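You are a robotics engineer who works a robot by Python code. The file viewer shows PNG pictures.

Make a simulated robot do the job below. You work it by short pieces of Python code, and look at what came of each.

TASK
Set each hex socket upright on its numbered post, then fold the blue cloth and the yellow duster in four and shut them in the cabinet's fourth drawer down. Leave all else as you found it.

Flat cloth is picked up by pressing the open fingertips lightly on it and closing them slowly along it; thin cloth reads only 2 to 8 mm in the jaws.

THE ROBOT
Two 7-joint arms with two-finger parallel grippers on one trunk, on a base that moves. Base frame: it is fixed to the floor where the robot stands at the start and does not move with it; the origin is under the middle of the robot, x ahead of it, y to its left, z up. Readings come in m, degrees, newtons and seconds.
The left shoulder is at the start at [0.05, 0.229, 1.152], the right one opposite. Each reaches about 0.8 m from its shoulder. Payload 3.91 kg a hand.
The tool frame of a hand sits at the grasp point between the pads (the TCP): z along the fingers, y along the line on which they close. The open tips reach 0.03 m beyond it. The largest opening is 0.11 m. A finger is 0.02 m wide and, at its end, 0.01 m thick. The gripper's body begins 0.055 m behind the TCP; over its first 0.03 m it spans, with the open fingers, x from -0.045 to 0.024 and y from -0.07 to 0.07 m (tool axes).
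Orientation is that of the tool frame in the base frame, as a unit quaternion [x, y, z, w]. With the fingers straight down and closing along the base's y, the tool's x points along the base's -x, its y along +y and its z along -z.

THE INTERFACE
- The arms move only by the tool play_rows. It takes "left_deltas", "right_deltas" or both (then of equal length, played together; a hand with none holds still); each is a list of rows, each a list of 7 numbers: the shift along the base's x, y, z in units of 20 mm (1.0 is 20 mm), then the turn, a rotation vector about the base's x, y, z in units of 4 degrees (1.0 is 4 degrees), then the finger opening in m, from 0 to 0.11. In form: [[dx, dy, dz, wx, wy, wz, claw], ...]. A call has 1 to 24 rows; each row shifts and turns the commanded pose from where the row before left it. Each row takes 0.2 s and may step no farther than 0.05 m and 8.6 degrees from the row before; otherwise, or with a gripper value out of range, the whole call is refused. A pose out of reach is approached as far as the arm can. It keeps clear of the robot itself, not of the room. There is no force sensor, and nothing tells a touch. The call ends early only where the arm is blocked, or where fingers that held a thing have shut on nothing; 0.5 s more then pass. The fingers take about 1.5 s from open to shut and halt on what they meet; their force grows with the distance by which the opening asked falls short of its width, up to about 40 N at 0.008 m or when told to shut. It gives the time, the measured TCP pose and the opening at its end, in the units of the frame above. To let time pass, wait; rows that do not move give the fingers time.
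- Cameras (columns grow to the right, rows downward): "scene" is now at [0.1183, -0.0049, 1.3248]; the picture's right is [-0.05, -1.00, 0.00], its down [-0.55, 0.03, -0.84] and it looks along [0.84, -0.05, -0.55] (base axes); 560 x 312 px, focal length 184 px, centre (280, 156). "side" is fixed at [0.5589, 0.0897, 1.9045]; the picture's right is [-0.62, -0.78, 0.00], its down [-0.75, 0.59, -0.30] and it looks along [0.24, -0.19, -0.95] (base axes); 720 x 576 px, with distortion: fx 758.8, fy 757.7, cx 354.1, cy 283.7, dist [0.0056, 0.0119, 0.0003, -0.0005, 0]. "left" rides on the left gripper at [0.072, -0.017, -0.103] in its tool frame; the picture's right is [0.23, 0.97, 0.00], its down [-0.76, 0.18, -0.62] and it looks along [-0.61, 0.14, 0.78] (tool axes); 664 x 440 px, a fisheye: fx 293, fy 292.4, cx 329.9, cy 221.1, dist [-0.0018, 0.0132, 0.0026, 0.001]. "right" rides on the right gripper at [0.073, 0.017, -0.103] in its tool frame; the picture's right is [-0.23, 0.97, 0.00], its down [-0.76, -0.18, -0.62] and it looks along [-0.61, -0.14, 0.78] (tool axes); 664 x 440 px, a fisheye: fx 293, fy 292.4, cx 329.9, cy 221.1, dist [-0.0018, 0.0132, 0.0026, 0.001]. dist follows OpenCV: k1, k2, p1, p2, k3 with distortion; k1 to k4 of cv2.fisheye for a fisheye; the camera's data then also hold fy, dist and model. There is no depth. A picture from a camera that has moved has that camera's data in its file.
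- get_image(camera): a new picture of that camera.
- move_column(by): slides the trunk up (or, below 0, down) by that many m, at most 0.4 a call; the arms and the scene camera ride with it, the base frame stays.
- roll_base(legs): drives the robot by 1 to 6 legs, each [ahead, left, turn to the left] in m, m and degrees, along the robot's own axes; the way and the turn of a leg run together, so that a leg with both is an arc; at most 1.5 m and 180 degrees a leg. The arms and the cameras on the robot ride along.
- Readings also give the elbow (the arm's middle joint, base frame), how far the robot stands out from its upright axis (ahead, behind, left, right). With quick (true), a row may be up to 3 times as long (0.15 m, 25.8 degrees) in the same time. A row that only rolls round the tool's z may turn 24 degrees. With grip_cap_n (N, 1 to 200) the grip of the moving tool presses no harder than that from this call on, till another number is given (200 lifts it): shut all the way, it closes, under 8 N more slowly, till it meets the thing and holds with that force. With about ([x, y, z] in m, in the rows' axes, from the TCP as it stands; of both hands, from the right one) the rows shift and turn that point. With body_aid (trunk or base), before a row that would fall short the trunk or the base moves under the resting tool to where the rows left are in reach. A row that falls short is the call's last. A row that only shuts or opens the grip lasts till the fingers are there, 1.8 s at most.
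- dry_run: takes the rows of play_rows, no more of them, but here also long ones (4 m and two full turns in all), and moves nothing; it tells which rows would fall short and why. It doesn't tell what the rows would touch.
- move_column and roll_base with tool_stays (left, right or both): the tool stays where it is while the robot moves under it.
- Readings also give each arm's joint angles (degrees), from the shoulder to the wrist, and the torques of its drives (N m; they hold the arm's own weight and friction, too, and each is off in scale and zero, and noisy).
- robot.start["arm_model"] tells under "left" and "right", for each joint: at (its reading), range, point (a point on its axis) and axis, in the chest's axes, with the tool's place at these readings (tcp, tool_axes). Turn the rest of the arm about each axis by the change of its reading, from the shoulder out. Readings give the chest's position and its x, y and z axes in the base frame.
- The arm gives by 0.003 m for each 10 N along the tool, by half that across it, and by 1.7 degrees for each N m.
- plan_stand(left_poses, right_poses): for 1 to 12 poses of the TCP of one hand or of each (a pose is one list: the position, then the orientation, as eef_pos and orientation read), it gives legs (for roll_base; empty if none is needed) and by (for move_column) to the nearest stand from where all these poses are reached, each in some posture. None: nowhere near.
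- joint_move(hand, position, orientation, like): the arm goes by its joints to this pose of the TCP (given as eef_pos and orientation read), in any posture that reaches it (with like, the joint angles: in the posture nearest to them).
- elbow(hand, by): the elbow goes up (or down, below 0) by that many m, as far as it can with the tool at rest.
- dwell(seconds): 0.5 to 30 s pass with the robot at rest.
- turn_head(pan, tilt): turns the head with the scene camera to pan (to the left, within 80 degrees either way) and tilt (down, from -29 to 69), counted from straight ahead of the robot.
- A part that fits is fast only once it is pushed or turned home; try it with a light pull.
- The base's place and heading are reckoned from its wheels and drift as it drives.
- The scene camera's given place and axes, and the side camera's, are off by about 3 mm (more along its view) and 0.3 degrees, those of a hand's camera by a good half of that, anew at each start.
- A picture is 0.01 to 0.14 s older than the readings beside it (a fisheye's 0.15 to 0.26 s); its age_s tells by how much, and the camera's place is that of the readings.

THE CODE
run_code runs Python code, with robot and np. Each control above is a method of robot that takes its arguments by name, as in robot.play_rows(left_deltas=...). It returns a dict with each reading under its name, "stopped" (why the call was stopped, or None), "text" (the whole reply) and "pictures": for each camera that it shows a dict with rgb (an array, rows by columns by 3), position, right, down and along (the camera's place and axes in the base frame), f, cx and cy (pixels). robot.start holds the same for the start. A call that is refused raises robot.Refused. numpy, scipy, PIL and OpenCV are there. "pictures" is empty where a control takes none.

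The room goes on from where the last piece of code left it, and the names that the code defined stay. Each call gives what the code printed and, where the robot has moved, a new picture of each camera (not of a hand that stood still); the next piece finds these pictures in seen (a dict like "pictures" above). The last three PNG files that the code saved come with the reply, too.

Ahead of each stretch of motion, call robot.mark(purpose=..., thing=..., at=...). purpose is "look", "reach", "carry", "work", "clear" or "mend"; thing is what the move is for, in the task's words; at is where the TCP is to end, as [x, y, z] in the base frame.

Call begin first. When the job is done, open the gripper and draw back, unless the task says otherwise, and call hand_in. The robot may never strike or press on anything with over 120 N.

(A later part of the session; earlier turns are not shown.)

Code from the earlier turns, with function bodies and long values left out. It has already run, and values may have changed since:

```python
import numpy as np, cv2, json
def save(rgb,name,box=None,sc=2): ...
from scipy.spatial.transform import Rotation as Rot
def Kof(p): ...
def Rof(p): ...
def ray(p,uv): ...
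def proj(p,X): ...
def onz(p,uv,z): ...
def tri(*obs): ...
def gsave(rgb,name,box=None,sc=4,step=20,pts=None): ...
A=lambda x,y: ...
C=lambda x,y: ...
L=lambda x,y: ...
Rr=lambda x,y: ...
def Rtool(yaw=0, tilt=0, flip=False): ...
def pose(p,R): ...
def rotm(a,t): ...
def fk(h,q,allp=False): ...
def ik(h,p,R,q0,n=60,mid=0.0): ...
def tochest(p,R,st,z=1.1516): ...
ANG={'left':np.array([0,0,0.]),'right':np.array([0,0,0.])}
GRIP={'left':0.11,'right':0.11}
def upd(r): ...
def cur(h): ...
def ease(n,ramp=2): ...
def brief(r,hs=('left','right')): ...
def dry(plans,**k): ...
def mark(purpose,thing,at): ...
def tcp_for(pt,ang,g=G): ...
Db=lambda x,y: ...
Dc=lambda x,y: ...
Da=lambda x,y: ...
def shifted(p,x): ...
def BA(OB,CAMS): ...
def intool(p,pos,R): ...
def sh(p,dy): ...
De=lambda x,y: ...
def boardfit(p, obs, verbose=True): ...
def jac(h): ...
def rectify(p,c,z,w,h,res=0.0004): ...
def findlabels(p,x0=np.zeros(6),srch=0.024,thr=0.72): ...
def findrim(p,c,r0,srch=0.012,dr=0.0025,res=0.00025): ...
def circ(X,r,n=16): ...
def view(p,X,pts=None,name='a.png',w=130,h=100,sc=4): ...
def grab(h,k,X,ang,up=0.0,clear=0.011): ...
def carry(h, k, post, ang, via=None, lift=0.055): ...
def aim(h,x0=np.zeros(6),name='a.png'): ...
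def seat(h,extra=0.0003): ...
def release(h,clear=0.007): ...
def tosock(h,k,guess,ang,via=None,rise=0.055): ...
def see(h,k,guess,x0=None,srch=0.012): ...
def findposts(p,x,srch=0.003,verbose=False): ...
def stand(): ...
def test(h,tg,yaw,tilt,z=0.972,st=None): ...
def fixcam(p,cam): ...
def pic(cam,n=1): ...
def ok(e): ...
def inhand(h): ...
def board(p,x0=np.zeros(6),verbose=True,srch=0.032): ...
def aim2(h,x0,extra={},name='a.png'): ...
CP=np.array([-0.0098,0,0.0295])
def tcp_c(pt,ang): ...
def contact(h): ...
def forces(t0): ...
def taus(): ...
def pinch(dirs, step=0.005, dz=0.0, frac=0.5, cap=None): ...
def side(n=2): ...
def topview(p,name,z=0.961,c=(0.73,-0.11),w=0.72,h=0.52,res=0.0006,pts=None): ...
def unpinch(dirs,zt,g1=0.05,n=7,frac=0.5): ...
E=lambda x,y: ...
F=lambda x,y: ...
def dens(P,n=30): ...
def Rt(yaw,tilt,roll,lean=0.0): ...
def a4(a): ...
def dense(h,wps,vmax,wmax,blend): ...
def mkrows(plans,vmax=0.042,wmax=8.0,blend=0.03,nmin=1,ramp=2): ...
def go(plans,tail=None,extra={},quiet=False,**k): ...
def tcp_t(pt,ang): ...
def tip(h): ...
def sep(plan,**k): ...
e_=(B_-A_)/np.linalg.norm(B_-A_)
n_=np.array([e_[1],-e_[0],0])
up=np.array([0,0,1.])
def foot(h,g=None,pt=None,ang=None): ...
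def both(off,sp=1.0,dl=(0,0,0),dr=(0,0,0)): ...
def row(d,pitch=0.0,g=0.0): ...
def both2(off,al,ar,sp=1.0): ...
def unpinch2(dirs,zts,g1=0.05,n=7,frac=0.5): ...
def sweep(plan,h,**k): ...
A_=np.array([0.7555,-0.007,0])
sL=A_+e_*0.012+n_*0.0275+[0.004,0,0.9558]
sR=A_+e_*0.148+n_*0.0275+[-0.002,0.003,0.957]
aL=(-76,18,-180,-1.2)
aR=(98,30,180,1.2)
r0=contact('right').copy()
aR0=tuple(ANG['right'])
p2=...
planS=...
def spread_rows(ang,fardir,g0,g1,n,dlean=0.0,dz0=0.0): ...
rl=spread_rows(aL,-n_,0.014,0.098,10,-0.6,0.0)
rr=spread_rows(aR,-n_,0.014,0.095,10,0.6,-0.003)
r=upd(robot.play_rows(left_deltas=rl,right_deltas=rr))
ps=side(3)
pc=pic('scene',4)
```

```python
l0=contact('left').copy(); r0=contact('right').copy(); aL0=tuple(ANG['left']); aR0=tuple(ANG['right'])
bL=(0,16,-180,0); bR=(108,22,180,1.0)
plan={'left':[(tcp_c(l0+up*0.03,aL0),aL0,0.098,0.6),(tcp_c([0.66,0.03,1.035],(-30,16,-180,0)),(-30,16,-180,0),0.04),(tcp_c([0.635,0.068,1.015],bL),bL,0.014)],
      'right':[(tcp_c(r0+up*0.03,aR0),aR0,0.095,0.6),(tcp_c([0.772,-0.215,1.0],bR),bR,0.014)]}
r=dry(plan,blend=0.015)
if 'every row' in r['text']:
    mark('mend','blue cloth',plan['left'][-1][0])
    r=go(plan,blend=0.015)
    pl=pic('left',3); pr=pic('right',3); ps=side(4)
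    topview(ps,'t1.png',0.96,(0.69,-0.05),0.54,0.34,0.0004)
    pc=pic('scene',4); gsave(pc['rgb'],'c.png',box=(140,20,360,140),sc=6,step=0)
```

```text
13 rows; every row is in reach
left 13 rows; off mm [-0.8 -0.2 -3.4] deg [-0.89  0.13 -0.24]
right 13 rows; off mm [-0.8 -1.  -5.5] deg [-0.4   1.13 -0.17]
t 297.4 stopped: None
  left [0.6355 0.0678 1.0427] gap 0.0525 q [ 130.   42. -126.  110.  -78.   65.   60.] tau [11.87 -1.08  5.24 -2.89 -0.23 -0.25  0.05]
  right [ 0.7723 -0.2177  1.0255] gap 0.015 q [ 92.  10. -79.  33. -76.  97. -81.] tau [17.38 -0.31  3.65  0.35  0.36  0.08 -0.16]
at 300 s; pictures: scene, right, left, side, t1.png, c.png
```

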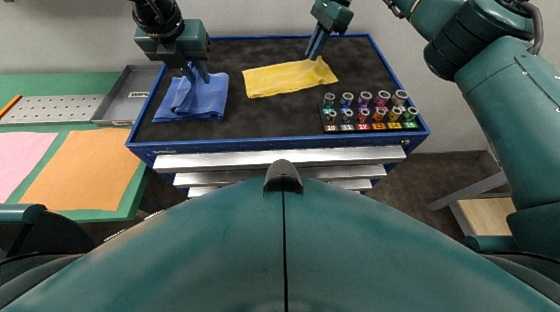

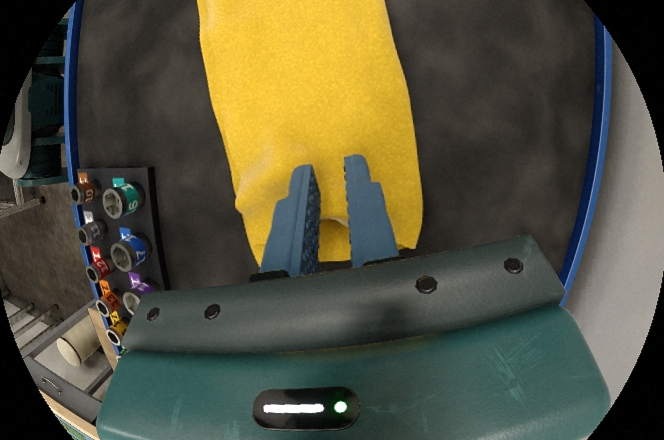

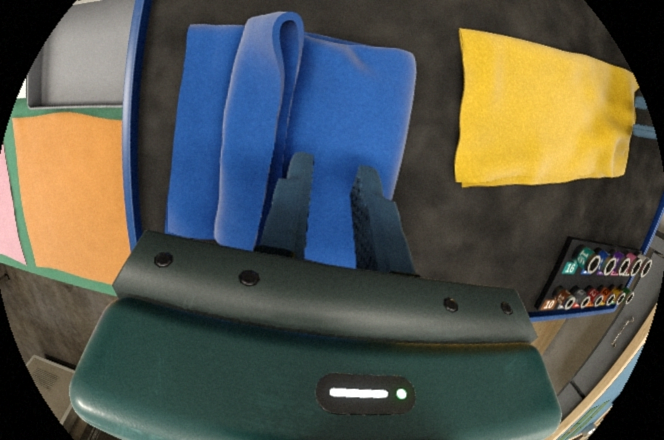

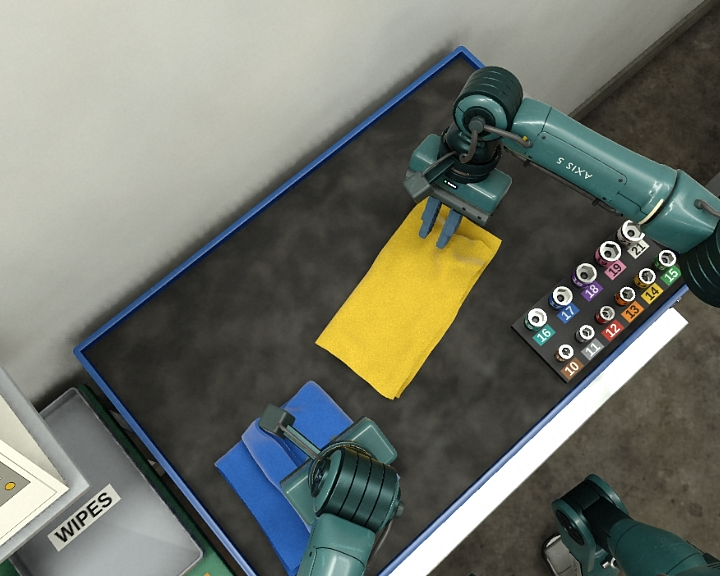

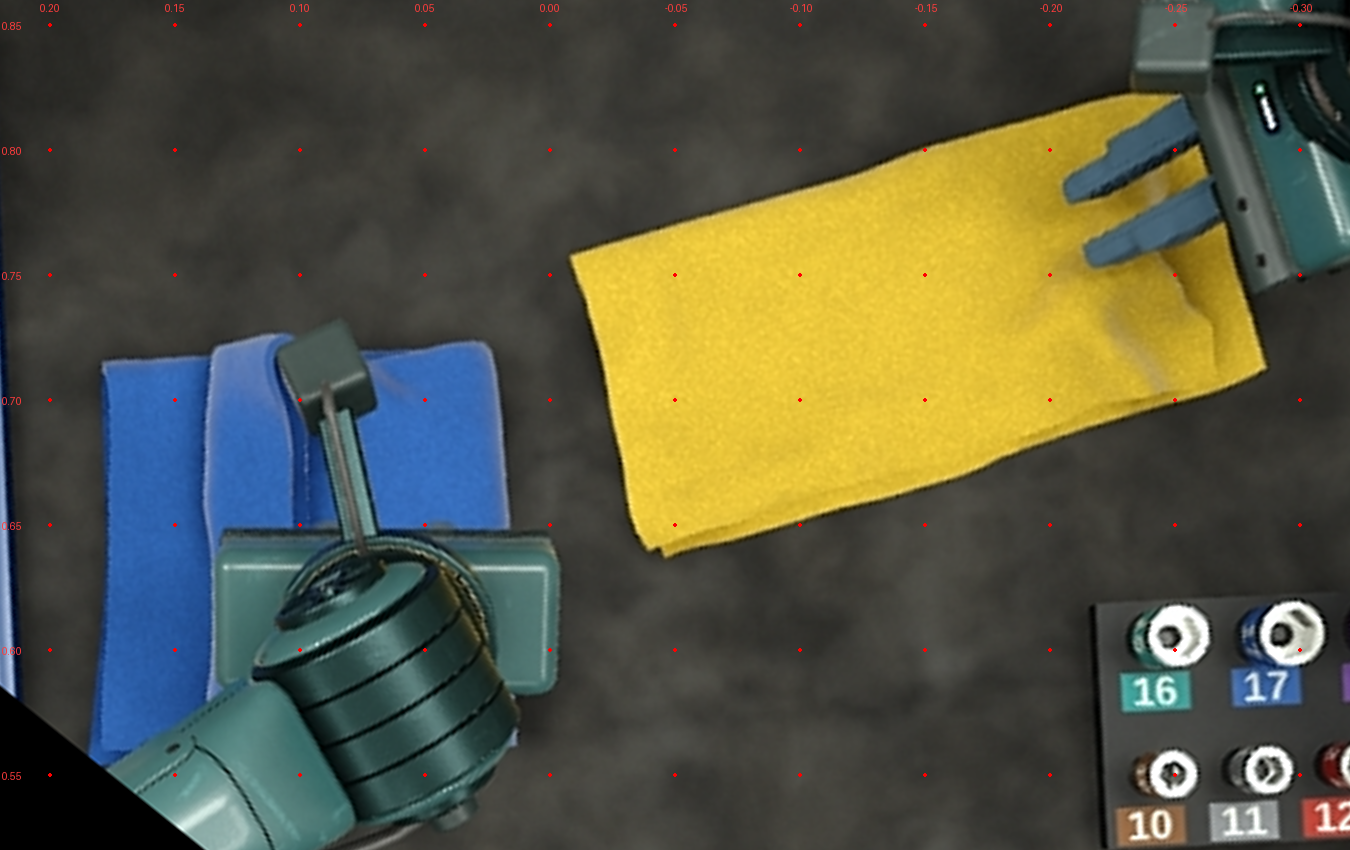

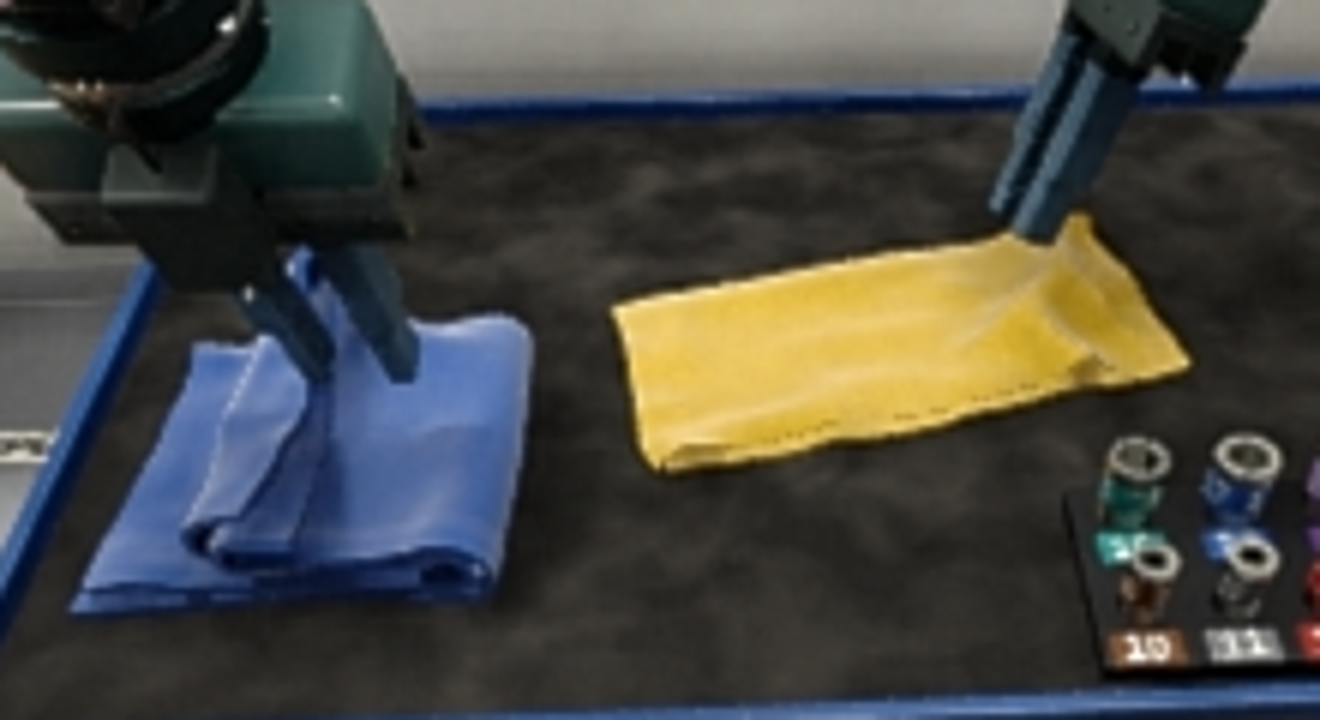

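```python
aL=(1,12,-180,2.0); aR=(150,-8,180,1.2)
sL=np.array([0.648,0.072,0.975]); tR=np.array([0.757,-0.188,0.9625])
r0=tip('right').copy()
plan={'left':[(tcp_c(sL+up*0.02,aL),aL,0.014,0.6),(tcp_c(sL,aL),aL,0.014,0.2)],
      'right':[(tcp_t(tR+up*0.022,aR),aR,0.014),(tcp_t(tR,aR),aR,0.014,0.3)]}
r=dry(plan,blend=0.01)
p2={'left':plan['left']+[(tcp_c(sL+[0,0.047,0],aL),aL,0.108)],'right':plan['right']+[(tcp_t(tR+[-0.023,-0.04,0],aR),aR,0.105)]}
r2=dry(p2,blend=0.01)
if 'every row' in r['text'] and 'every row' in r2['text']:
    t0=taus()
    mark('mend','blue cloth',plan['left'][-1][0])
    r=go(plan,blend=0.01); forces(t0); print(tip('right'))
```

```text
10 rows; every row is in reach
14 rows; every row is in reach
left 10 rows; off mm [-0.6 -0.4  0.2] deg [ 0.3  -0.19  0.16]
right 10 rows; off mm [-0.3  0.4  0.5] deg [-0.07  0.09 -0.2 ]
t 301.8 stopped: None
  left [0.6509 0.0706 1.0061] gap 0.0136 q [ 122.   38. -125.  105.  -80.   68.   60.] tau [12.04 -0.68  5.15 -2.47 -0.17 -0.13  0.05]
  right [ 0.7535 -0.185   0.9922] gap 0.015 q [  94.    9.  -92.   58.  -94.   91. -102.] tau [16.93  0.41  5.13 -0.56 -0.23 -0.1  -0.02]
left force ~ [ 1.8 -0.9 -1. ] contact pt [0.6475 0.0718 0.9752]
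right force ~ [-3.5 -0.3  0.5] contact pt [ 0.7651 -0.1925  0.9643]
[ 0.7567 -0.1876  0.963 ]
at 302 s; pictures: scene, right, left, side
```

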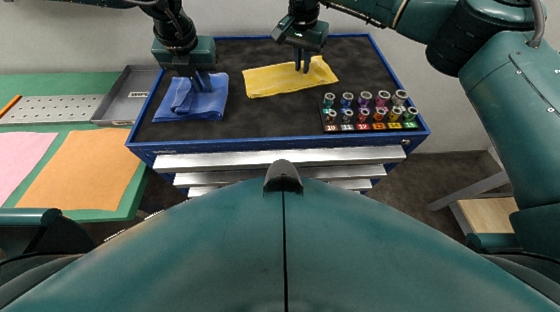

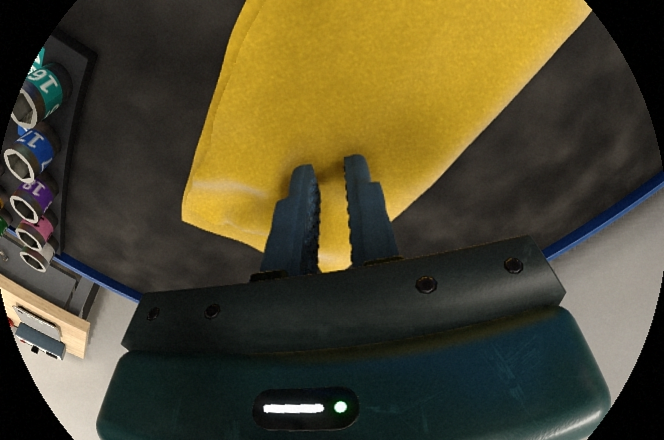

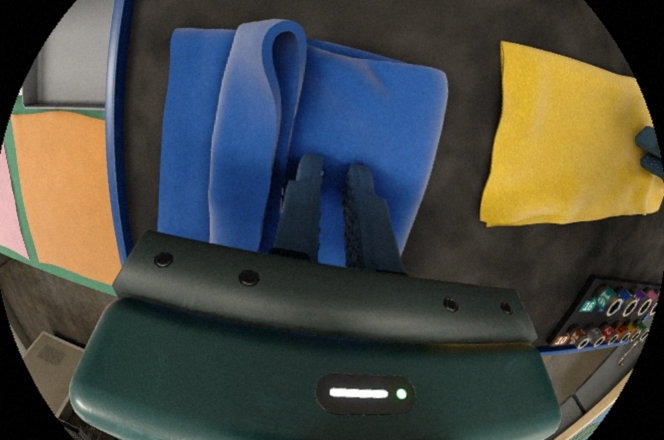

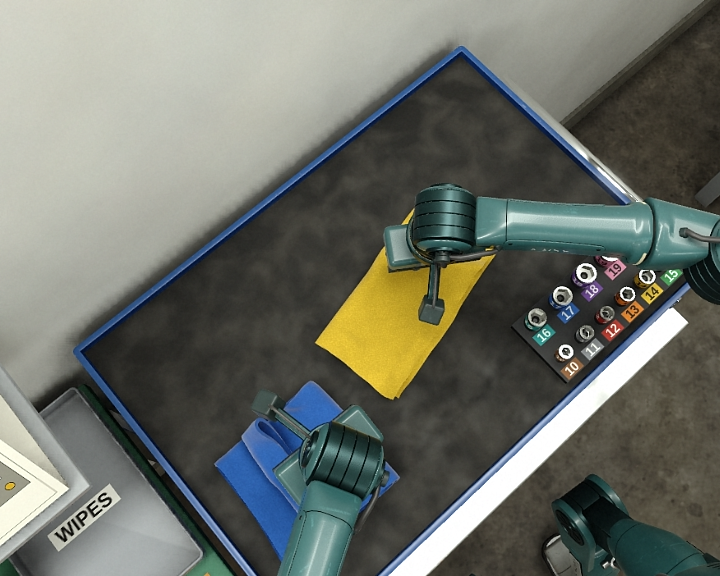

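```python
t0=taus()
r=upd(robot.play_rows(left_deltas=[[0,0,-0.0025/0.02,0,0,0,0.014]]*2,right_deltas=[[0,0,-0.00175/0.02,0,0,0,0.014]]*2))
forces(t0); print(tip('right'))
```

```text
left force ~ [1.4 0.1 0.8] contact pt [0.6469 0.0716 0.9708]
right force ~ [0.3 0.2 4.4] contact pt [ 0.7649 -0.1928  0.9633]
[ 0.7565 -0.1879  0.9619]
at 303 s; pictures: scene, left, side
```

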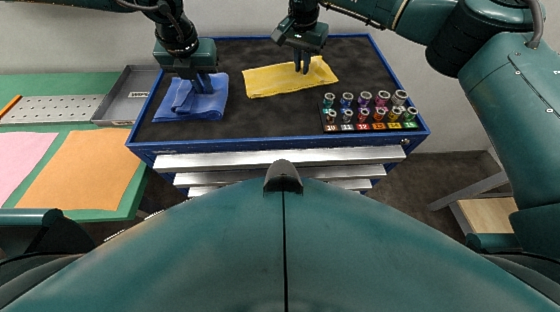

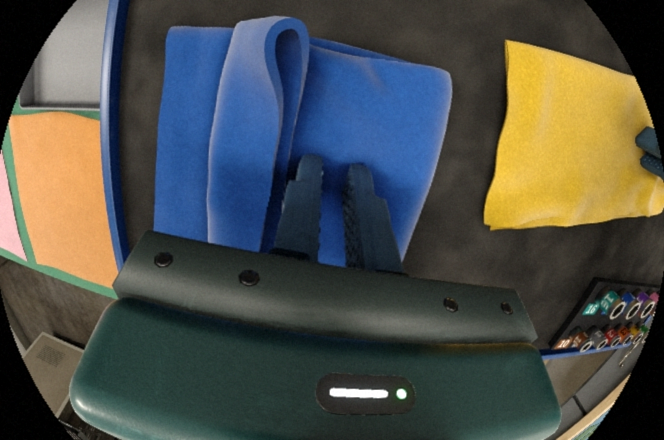

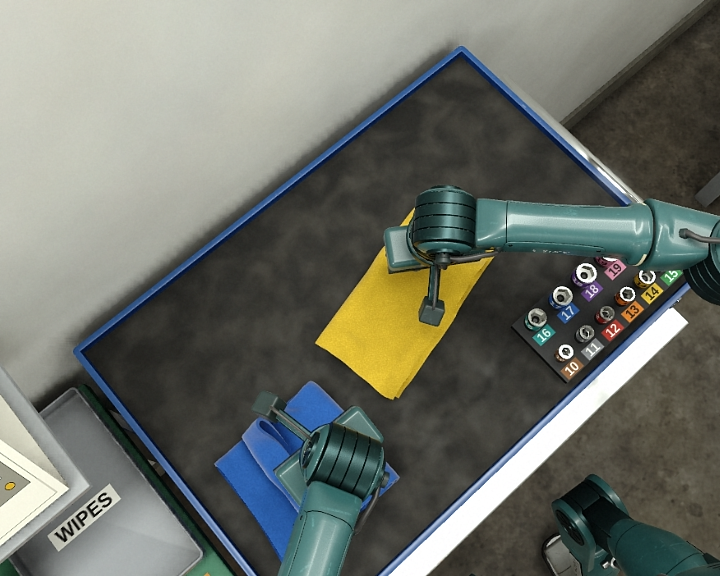

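```python
rl=spread_rows(aL,np.array([0,-1.,0]),0.014,0.108,11,0.6,-0.0025); rr=spread_rows(aR,np.array([0.5,0.866,0]),0.014,0.105,11,0.6,0.0)
print(np.array(rl).round(3)[1],np.array(rr).round(3)[1])
mark('mend','blue cloth',cur('left')[0]+[0,0.047,0])
t0=taus()
r=upd(robot.play_rows(left_deltas=rl,right_deltas=rr)); brief(r); forces(t0)
ANG['left'][3]+=0.6; ANG['right'][3]+=0.6; GRIP['left']=0.108; GRIP['right']=0.105
pc=pic('scene',4); gsave(pc['rgb'],'c.png',box=(140,20,360,140),sc=6,step=0)
```

```text
[-0.004  0.212  0.008  0.014  0.    -0.     0.023] [-0.103 -0.178  0.005 -0.012  0.007 -0.     0.022]
t 305.5 stopped: None
  left [0.6501 0.1167 1.0017] gap 0.1078 q [ 123.   45. -126.  105.  -82.   69.   54.] tau [10.56 -2.12  4.8  -2.76 -0.19  0.16 -0.03]
  right [ 0.7311 -0.2239  0.9918] gap 0.1053 q [ 94.  19. -92.  71. -94.  91. -98.] tau [14.41 -0.14  4.57 -0.9   0.    0.43 -0.14]
left force ~ [-4.4  2.   3.4] contact pt [0.6465 0.1179 0.9708]
right force ~ [-0.  -0.6 -0.2] contact pt [ 0.7427 -0.2315  0.964 ]
at 306 s; pictures: scene, right, left, side, c.png
```

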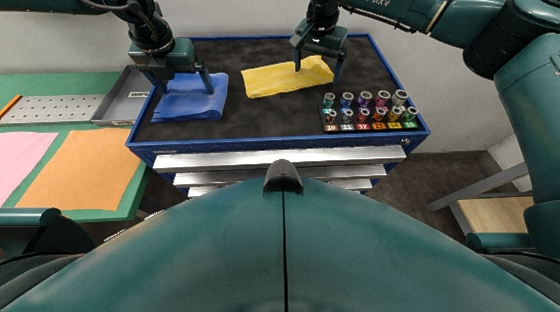

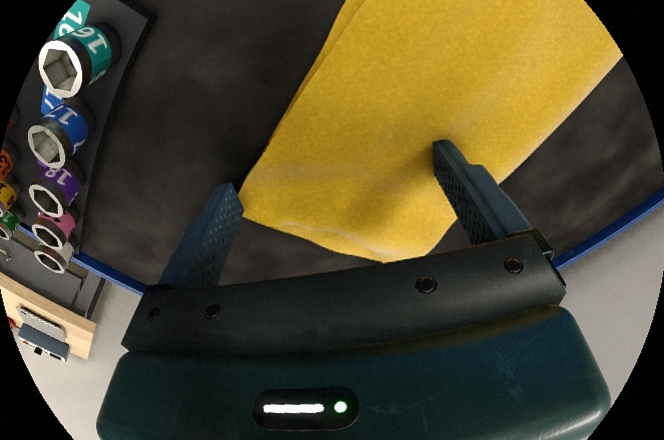

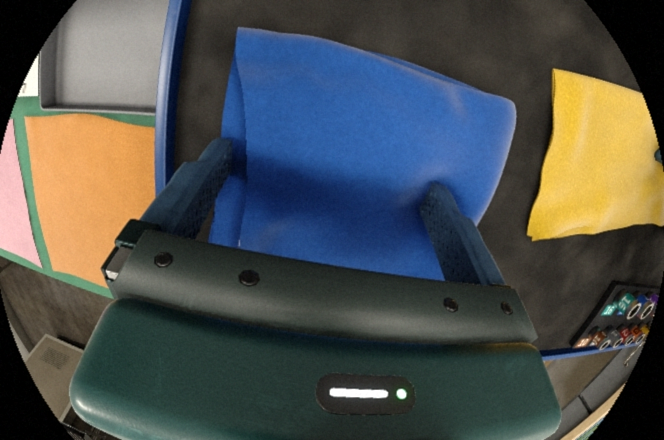

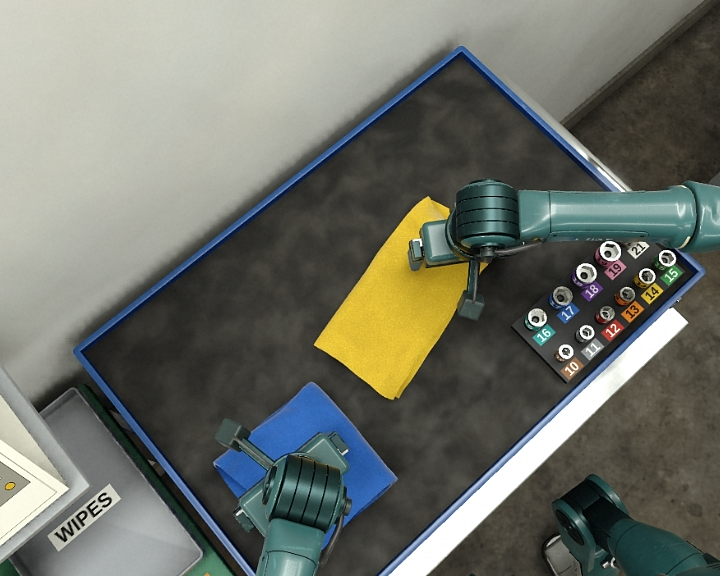

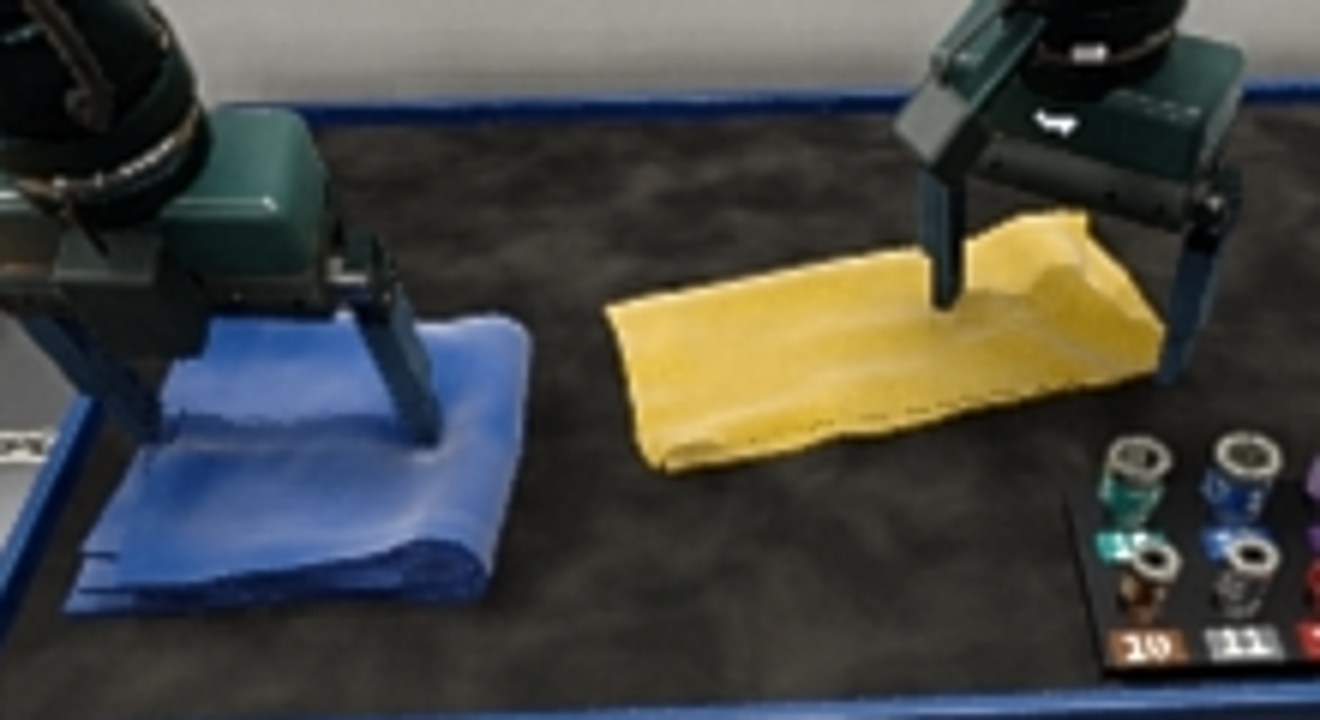

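```python
l0=contact('left').copy(); r0=tip('right').copy(); aL0=tuple(ANG['left']); aR0=tuple(ANG['right'])
bL=(8,18,-180,0); bR=(103,32,180,0)
plan={'left':[(tcp_c(l0+up*0.035,aL0),aL0,0.108,0.6),(tcp_c([0.665,0.135,1.06],bL),bL,0.05)],
      'right':[(tcp_t(r0+up*0.035,aR0),aR0,0.105,0.6),(tcp_c([0.757,-0.262,1.0],bR),bR,0.036)]}
r=dry(plan,blend=0.015)
if 'every row' in r['text']:
    mark('reach','yellow duster',plan['right'][-1][0])
    r=go(plan,blend=0.015,tail={'left':[0.05],'right':[0.036]})
    pl=pic('left',3); pr=pic('right',3); ps=side(4)
    topview(ps,'t1.png',0.96,(0.69,-0.05),0.54,0.34,0.0004)
    topview(pr,'b.png',0.961,(0.75,-0.2),0.24,0.18,0.00025,foot('right'))
```

```text
11 rows; every row is in reach
left 12 rows; off mm [-0.1 -0.  -1.1] deg [ 0.56 -0.07  0.22]
right 12 rows; off mm [-0.  -1.1 -1.5] deg [0.26 0.36 0.27]
t 308.4 stopped: None
  left [0.6651 0.135  1.09  ] gap 0.0745 q [ 131.   48. -122.  102.  -80.   76.   56.] tau [11.47 -2.31  5.44 -2.82 -0.28 -0.27  0.06]
  right [ 0.7586 -0.2702  1.0287] gap 0.0416 q [ 88.  25. -75.  48. -69.  93. -78.] tau [16.86 -0.29  5.11  0.75  0.57 -0.05 -0.12]
at 310 s; pictures: scene, right, left, side, t1.png, b.png
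```

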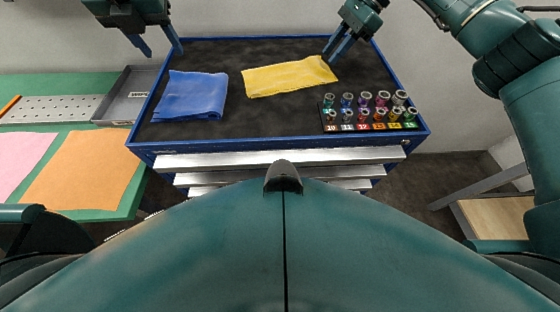

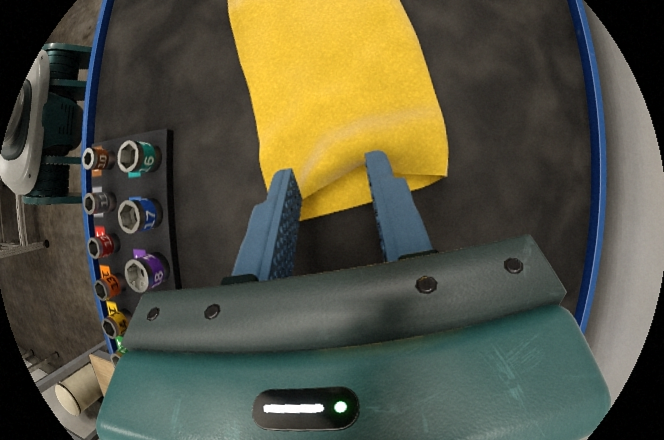

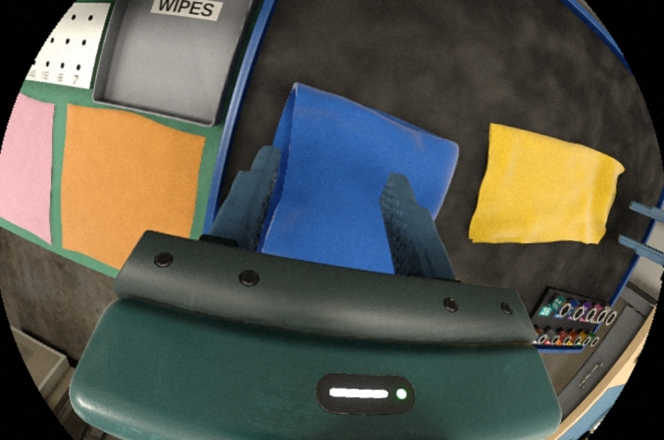

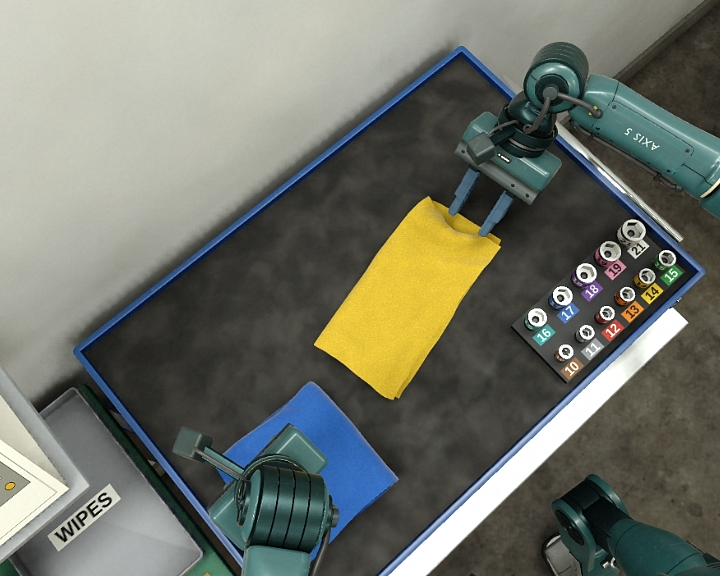

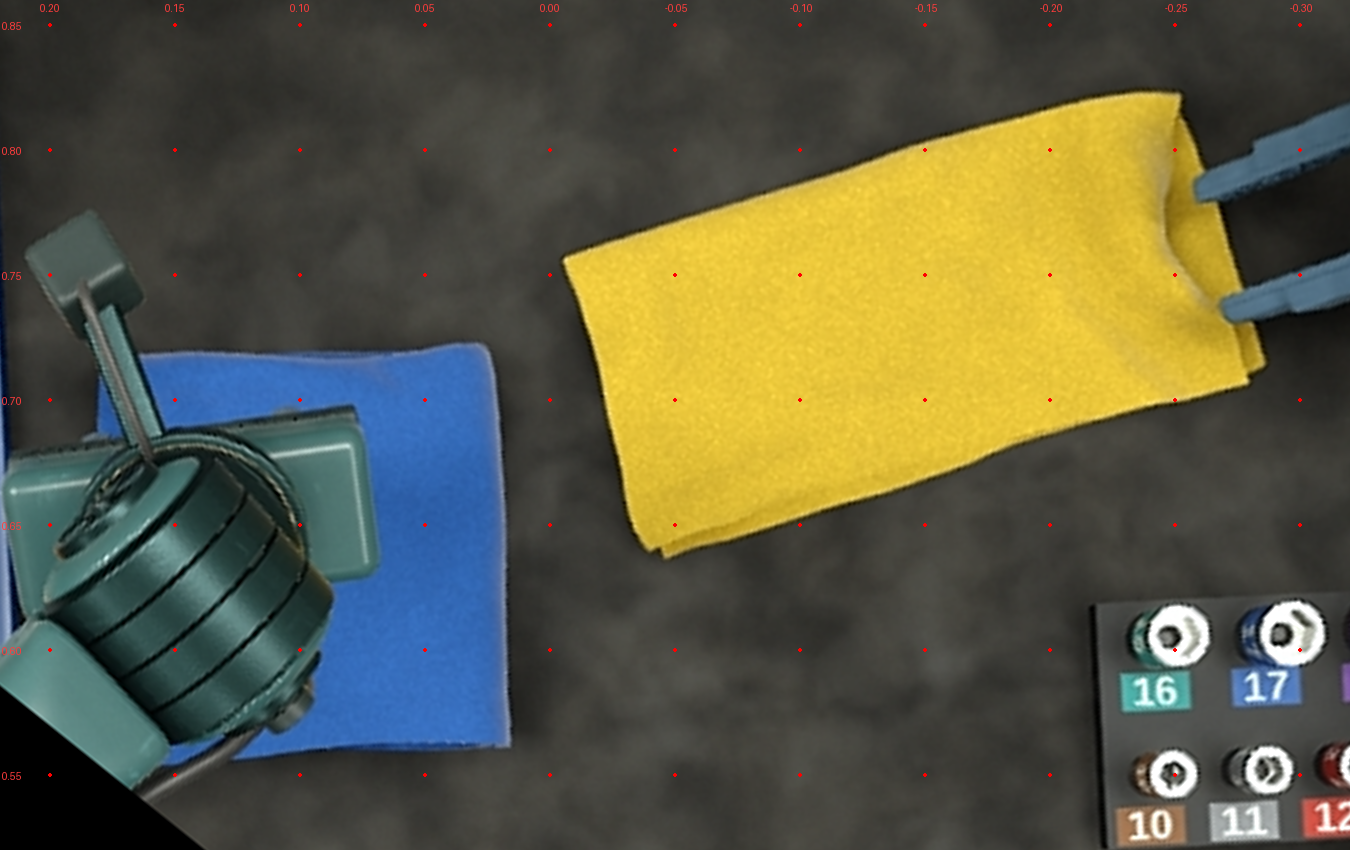

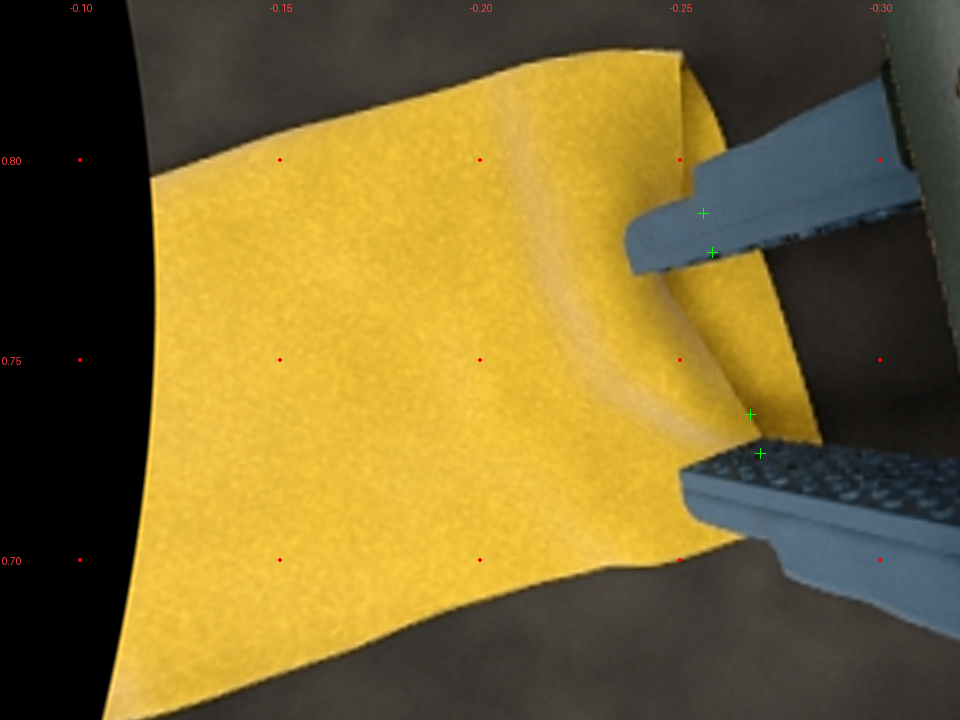

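```python
ML=np.array([0.6985,-0.024,0]); MR=np.array([0.767,-0.270,0]); e2=(MR-ML)/np.linalg.norm(MR-ML); n2=np.array([e2[1],-e2[0],0]); print(e2,n2,np.linalg.norm(MR-ML))
aR=(105,2,180,0); tR=ML+e2*0.014+[-0.002,0.003,0.9605]
bL=(5,20,-180,0)
plan={'right':[(tcp_t(tR+up*0.04+e2*0.03,aR),aR,0.031),(tcp_t(tR+up*0.012,aR),aR,0.031,0.5)],'left':[(tcp_c([0.575,0.165,1.06],bL),bL,0.05)]}
r=dry(plan,blend=0.015)
f1=(103,20,180,0); f2=(100,38,180,0)
p2={'right':plan['right']+[(tcp_t(tR,aR),aR,0.0),(tcp_c(ML+e2*0.125+up*1.06,f1),f1,0.0),(tcp_c(MR-e2*0.036+up*0.972,f2),f2,0.0)],'left':plan['left']}
r2=dry(p2,blend=0.015)
if 'every row' in r['text'] and 'every row' in r2['text']:
    mark('reach','yellow duster',plan['right'][-1][0])
    r=go(plan,blend=0.015)
    pr=pic('right',2); topview(pr,'b.png',0.961,tip('right')[:2],0.2,0.16,0.00025,foot('right',pt=tip('right')))
```

```text
[ 0.2682 -0.9633  0.    ] [-0.9633 -0.2682  0.    ] 0.2553590609318573
9 rows; every row is in reach
17 rows; every row is in reach
right 9 rows; off mm [-0.6  0.4 -0.8] deg [-0.14  0.13 -0.04]
left 9 rows; off mm [-0.2 -0.2  0.2] deg [-0.07  0.05 -0.01]
t 312.1 stopped: None
  right [ 0.6999 -0.0351  1.0012] gap 0.0325 q [ 95. -11. -91.  43. -84.  91. -51.] tau [15.93  1.21  4.62 -0.45  0.02 -0.06 -0.1 ]
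  left [0.5739 0.1647 1.0913] gap 0.0508 q [ 140.   66. -123.  123.  -84.   81.   58.] tau [ 8.11 -4.63  5.51 -2.73 -0.23 -0.16  0.02]
at 312 s; pictures: scene, right, left, side, b.png
```

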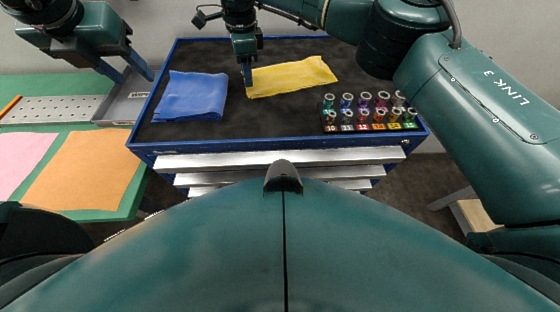

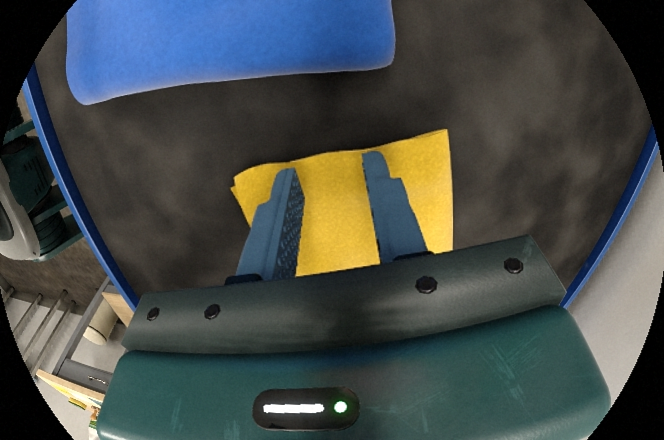

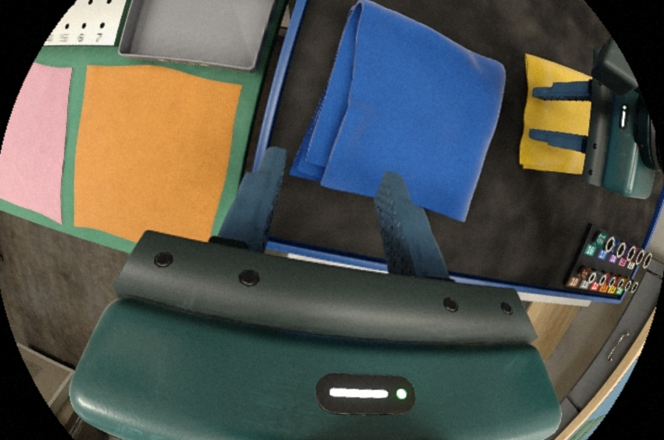

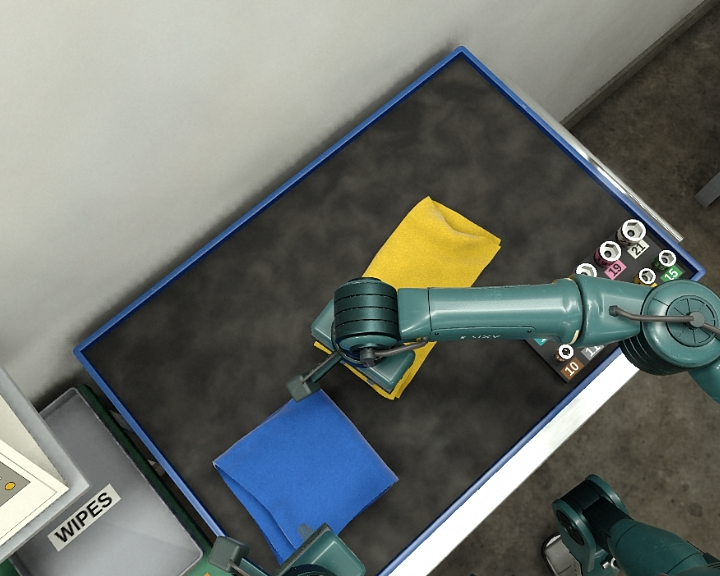

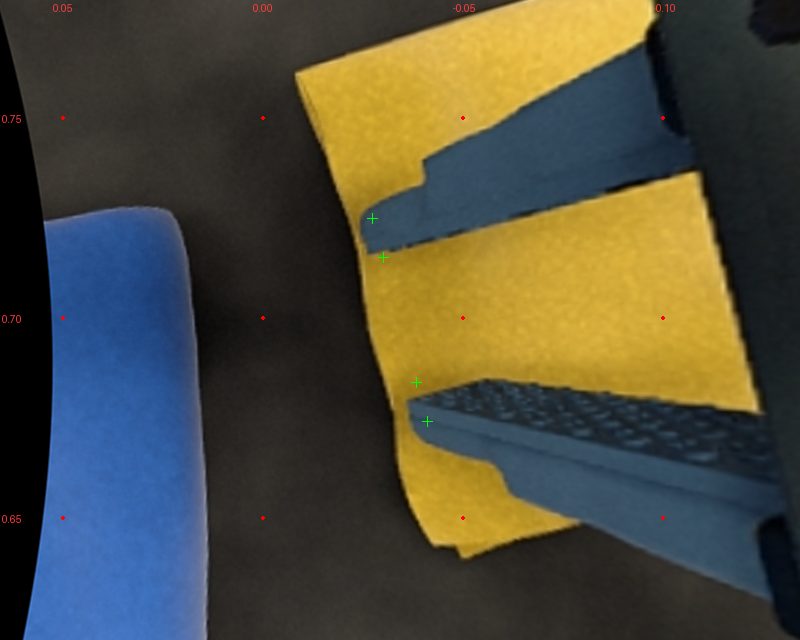

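```python
tR=tR+e2*0.005; tR[2]=0.958
t0={'right':taus()['right']}
mark('reach','yellow duster',tcp_t(tR,aR))
r=go({'right':[(tcp_t(tR+up*0.006,aR),aR,0.031,0.3),(tcp_t(tR,aR),aR,0.031,0.2)]},blend=0.003); forces(t0); print(tip('right'))
```

```text
right 4 rows; off mm [0.3 0.3 3.5] deg [-0.05  0.06 -0.05]
t 313.4 stopped: None
  right [ 0.7022 -0.04    0.991 ] gap 0.0297 q [ 94. -10. -92.  44. -84.  90. -51.] tau [12.77  0.04  2.87 -0.92 -0.07  0.01 -0.15]
right force ~ [-1.1 -1.6  7.2] contact pt [ 0.7044 -0.0485  0.9612]
[ 0.7019 -0.039   0.9615]
at 313 s; pictures: scene, right, side
```

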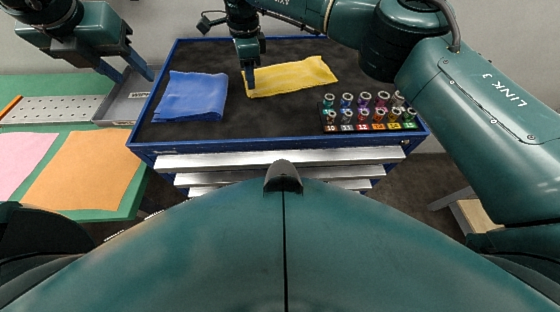

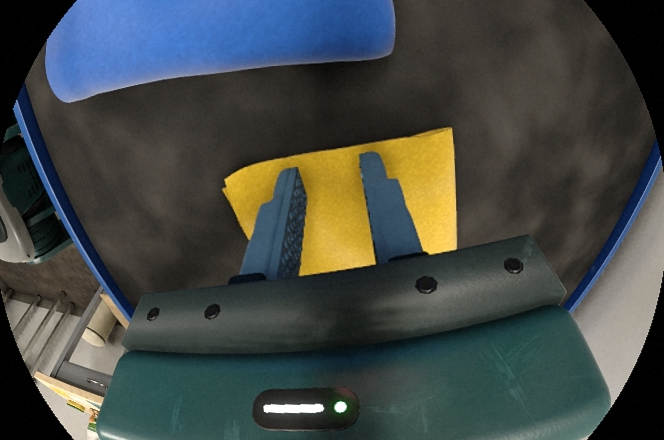

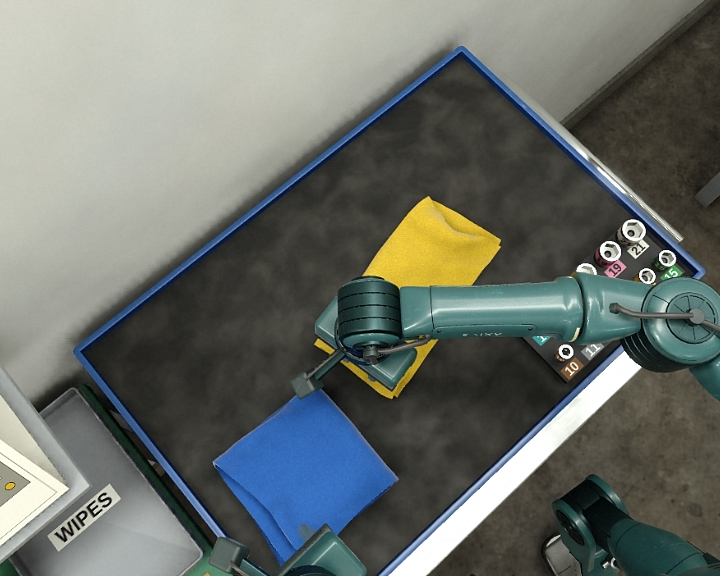

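```python
mark('reach','yellow duster',cur('right')[0])
r=pinch({'right':[0,0,0]},step=0.005,dz=0.0008,cap=25)
pr=pic('right',2); gsave(pr['rgb'],'b.png',box=(180,80,480,280),sc=4,step=0)
```

```text
t 316.0 stopped: None
  right [ 0.7027 -0.0399  0.9911] gap 0.0032 q [ 94. -10. -92.  44. -84.  90. -51.] tau [13.59  0.65  3.08 -0.29 -0.08 -0.04 -0.09]
at 316 s; pictures: scene, right, side, b.png
```

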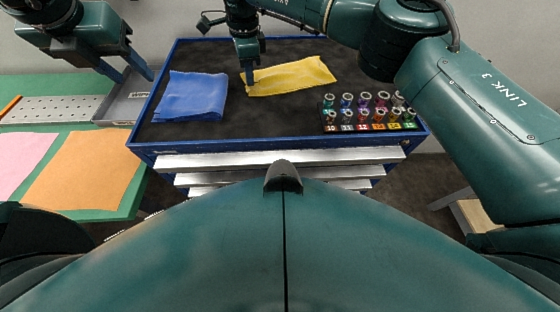

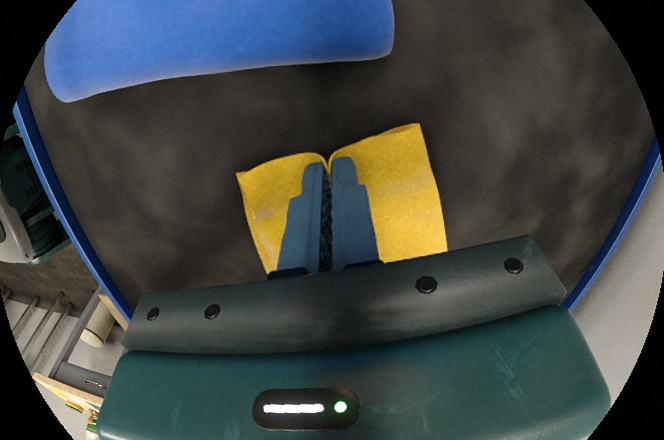

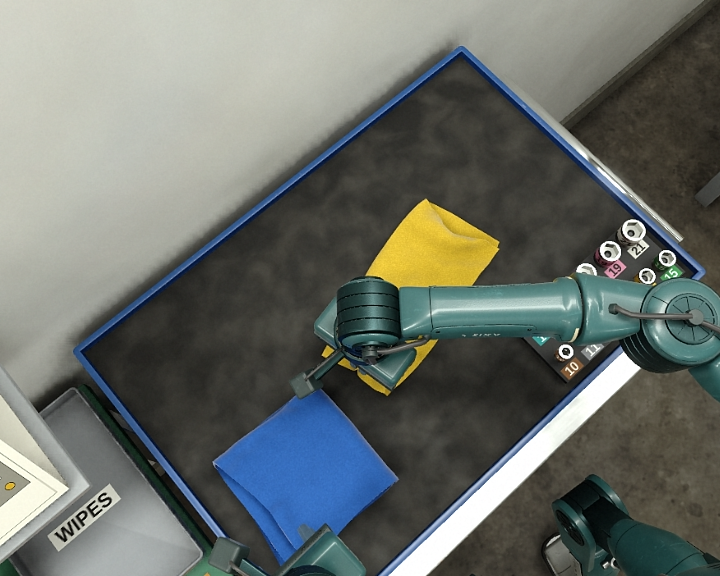

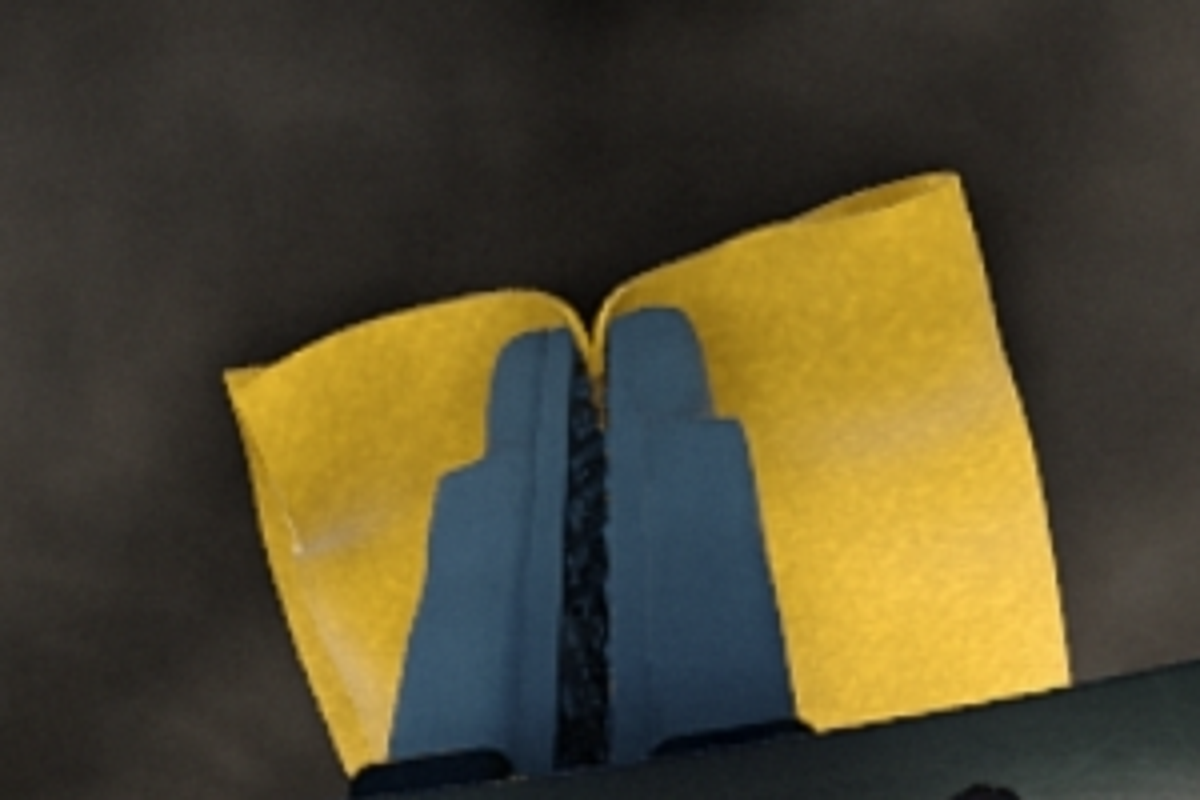

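```python
c0=contact('right').copy(); c0[2]=0.96; s0=(c0-ML)@e2; O2=c0-e2*s0; print(s0,O2)
f0=(105,10,180,0); f1=(104,26,180,0)
plan={'right':[(tcp_c(O2+e2*0.045+up*0.042,f0),f0,0.0,0.5),(tcp_c(O2+e2*0.12+up*0.098,f1),f1,0.0,0.55)]}
r=dry(plan,blend=0.02)
if 'every row' in r['text']:
    mark('work','yellow duster',plan['right'][-1][0])
    r=go(plan,blend=0.02)
    pc=pic('scene',4); gsave(pc['rgb'],'c.png',box=(200,0,380,130),sc=7,step=0)
    pl=pic('left',2); gsave(pl['rgb'],'a.png',box=(480,0,664,220),sc=4.5,step=0)
```

```text
0.025354025482314503 [ 0.6982 -0.0241  0.96  ]
9 rows; every row is in reach
right 9 rows; off mm [-0.9 -0.1 -2.8] deg [0.1  0.1  0.44]
t 318.3 stopped: None
  right [ 0.7305 -0.1438  1.086 ] gap 0.0028 q [ 95.  12. -77.  52. -71.  92. -61.] tau [17.35  0.46  5.12  0.19  0.29 -0.21 -0.03]
at 318 s; pictures: scene, right, side, c.png, a.png
```

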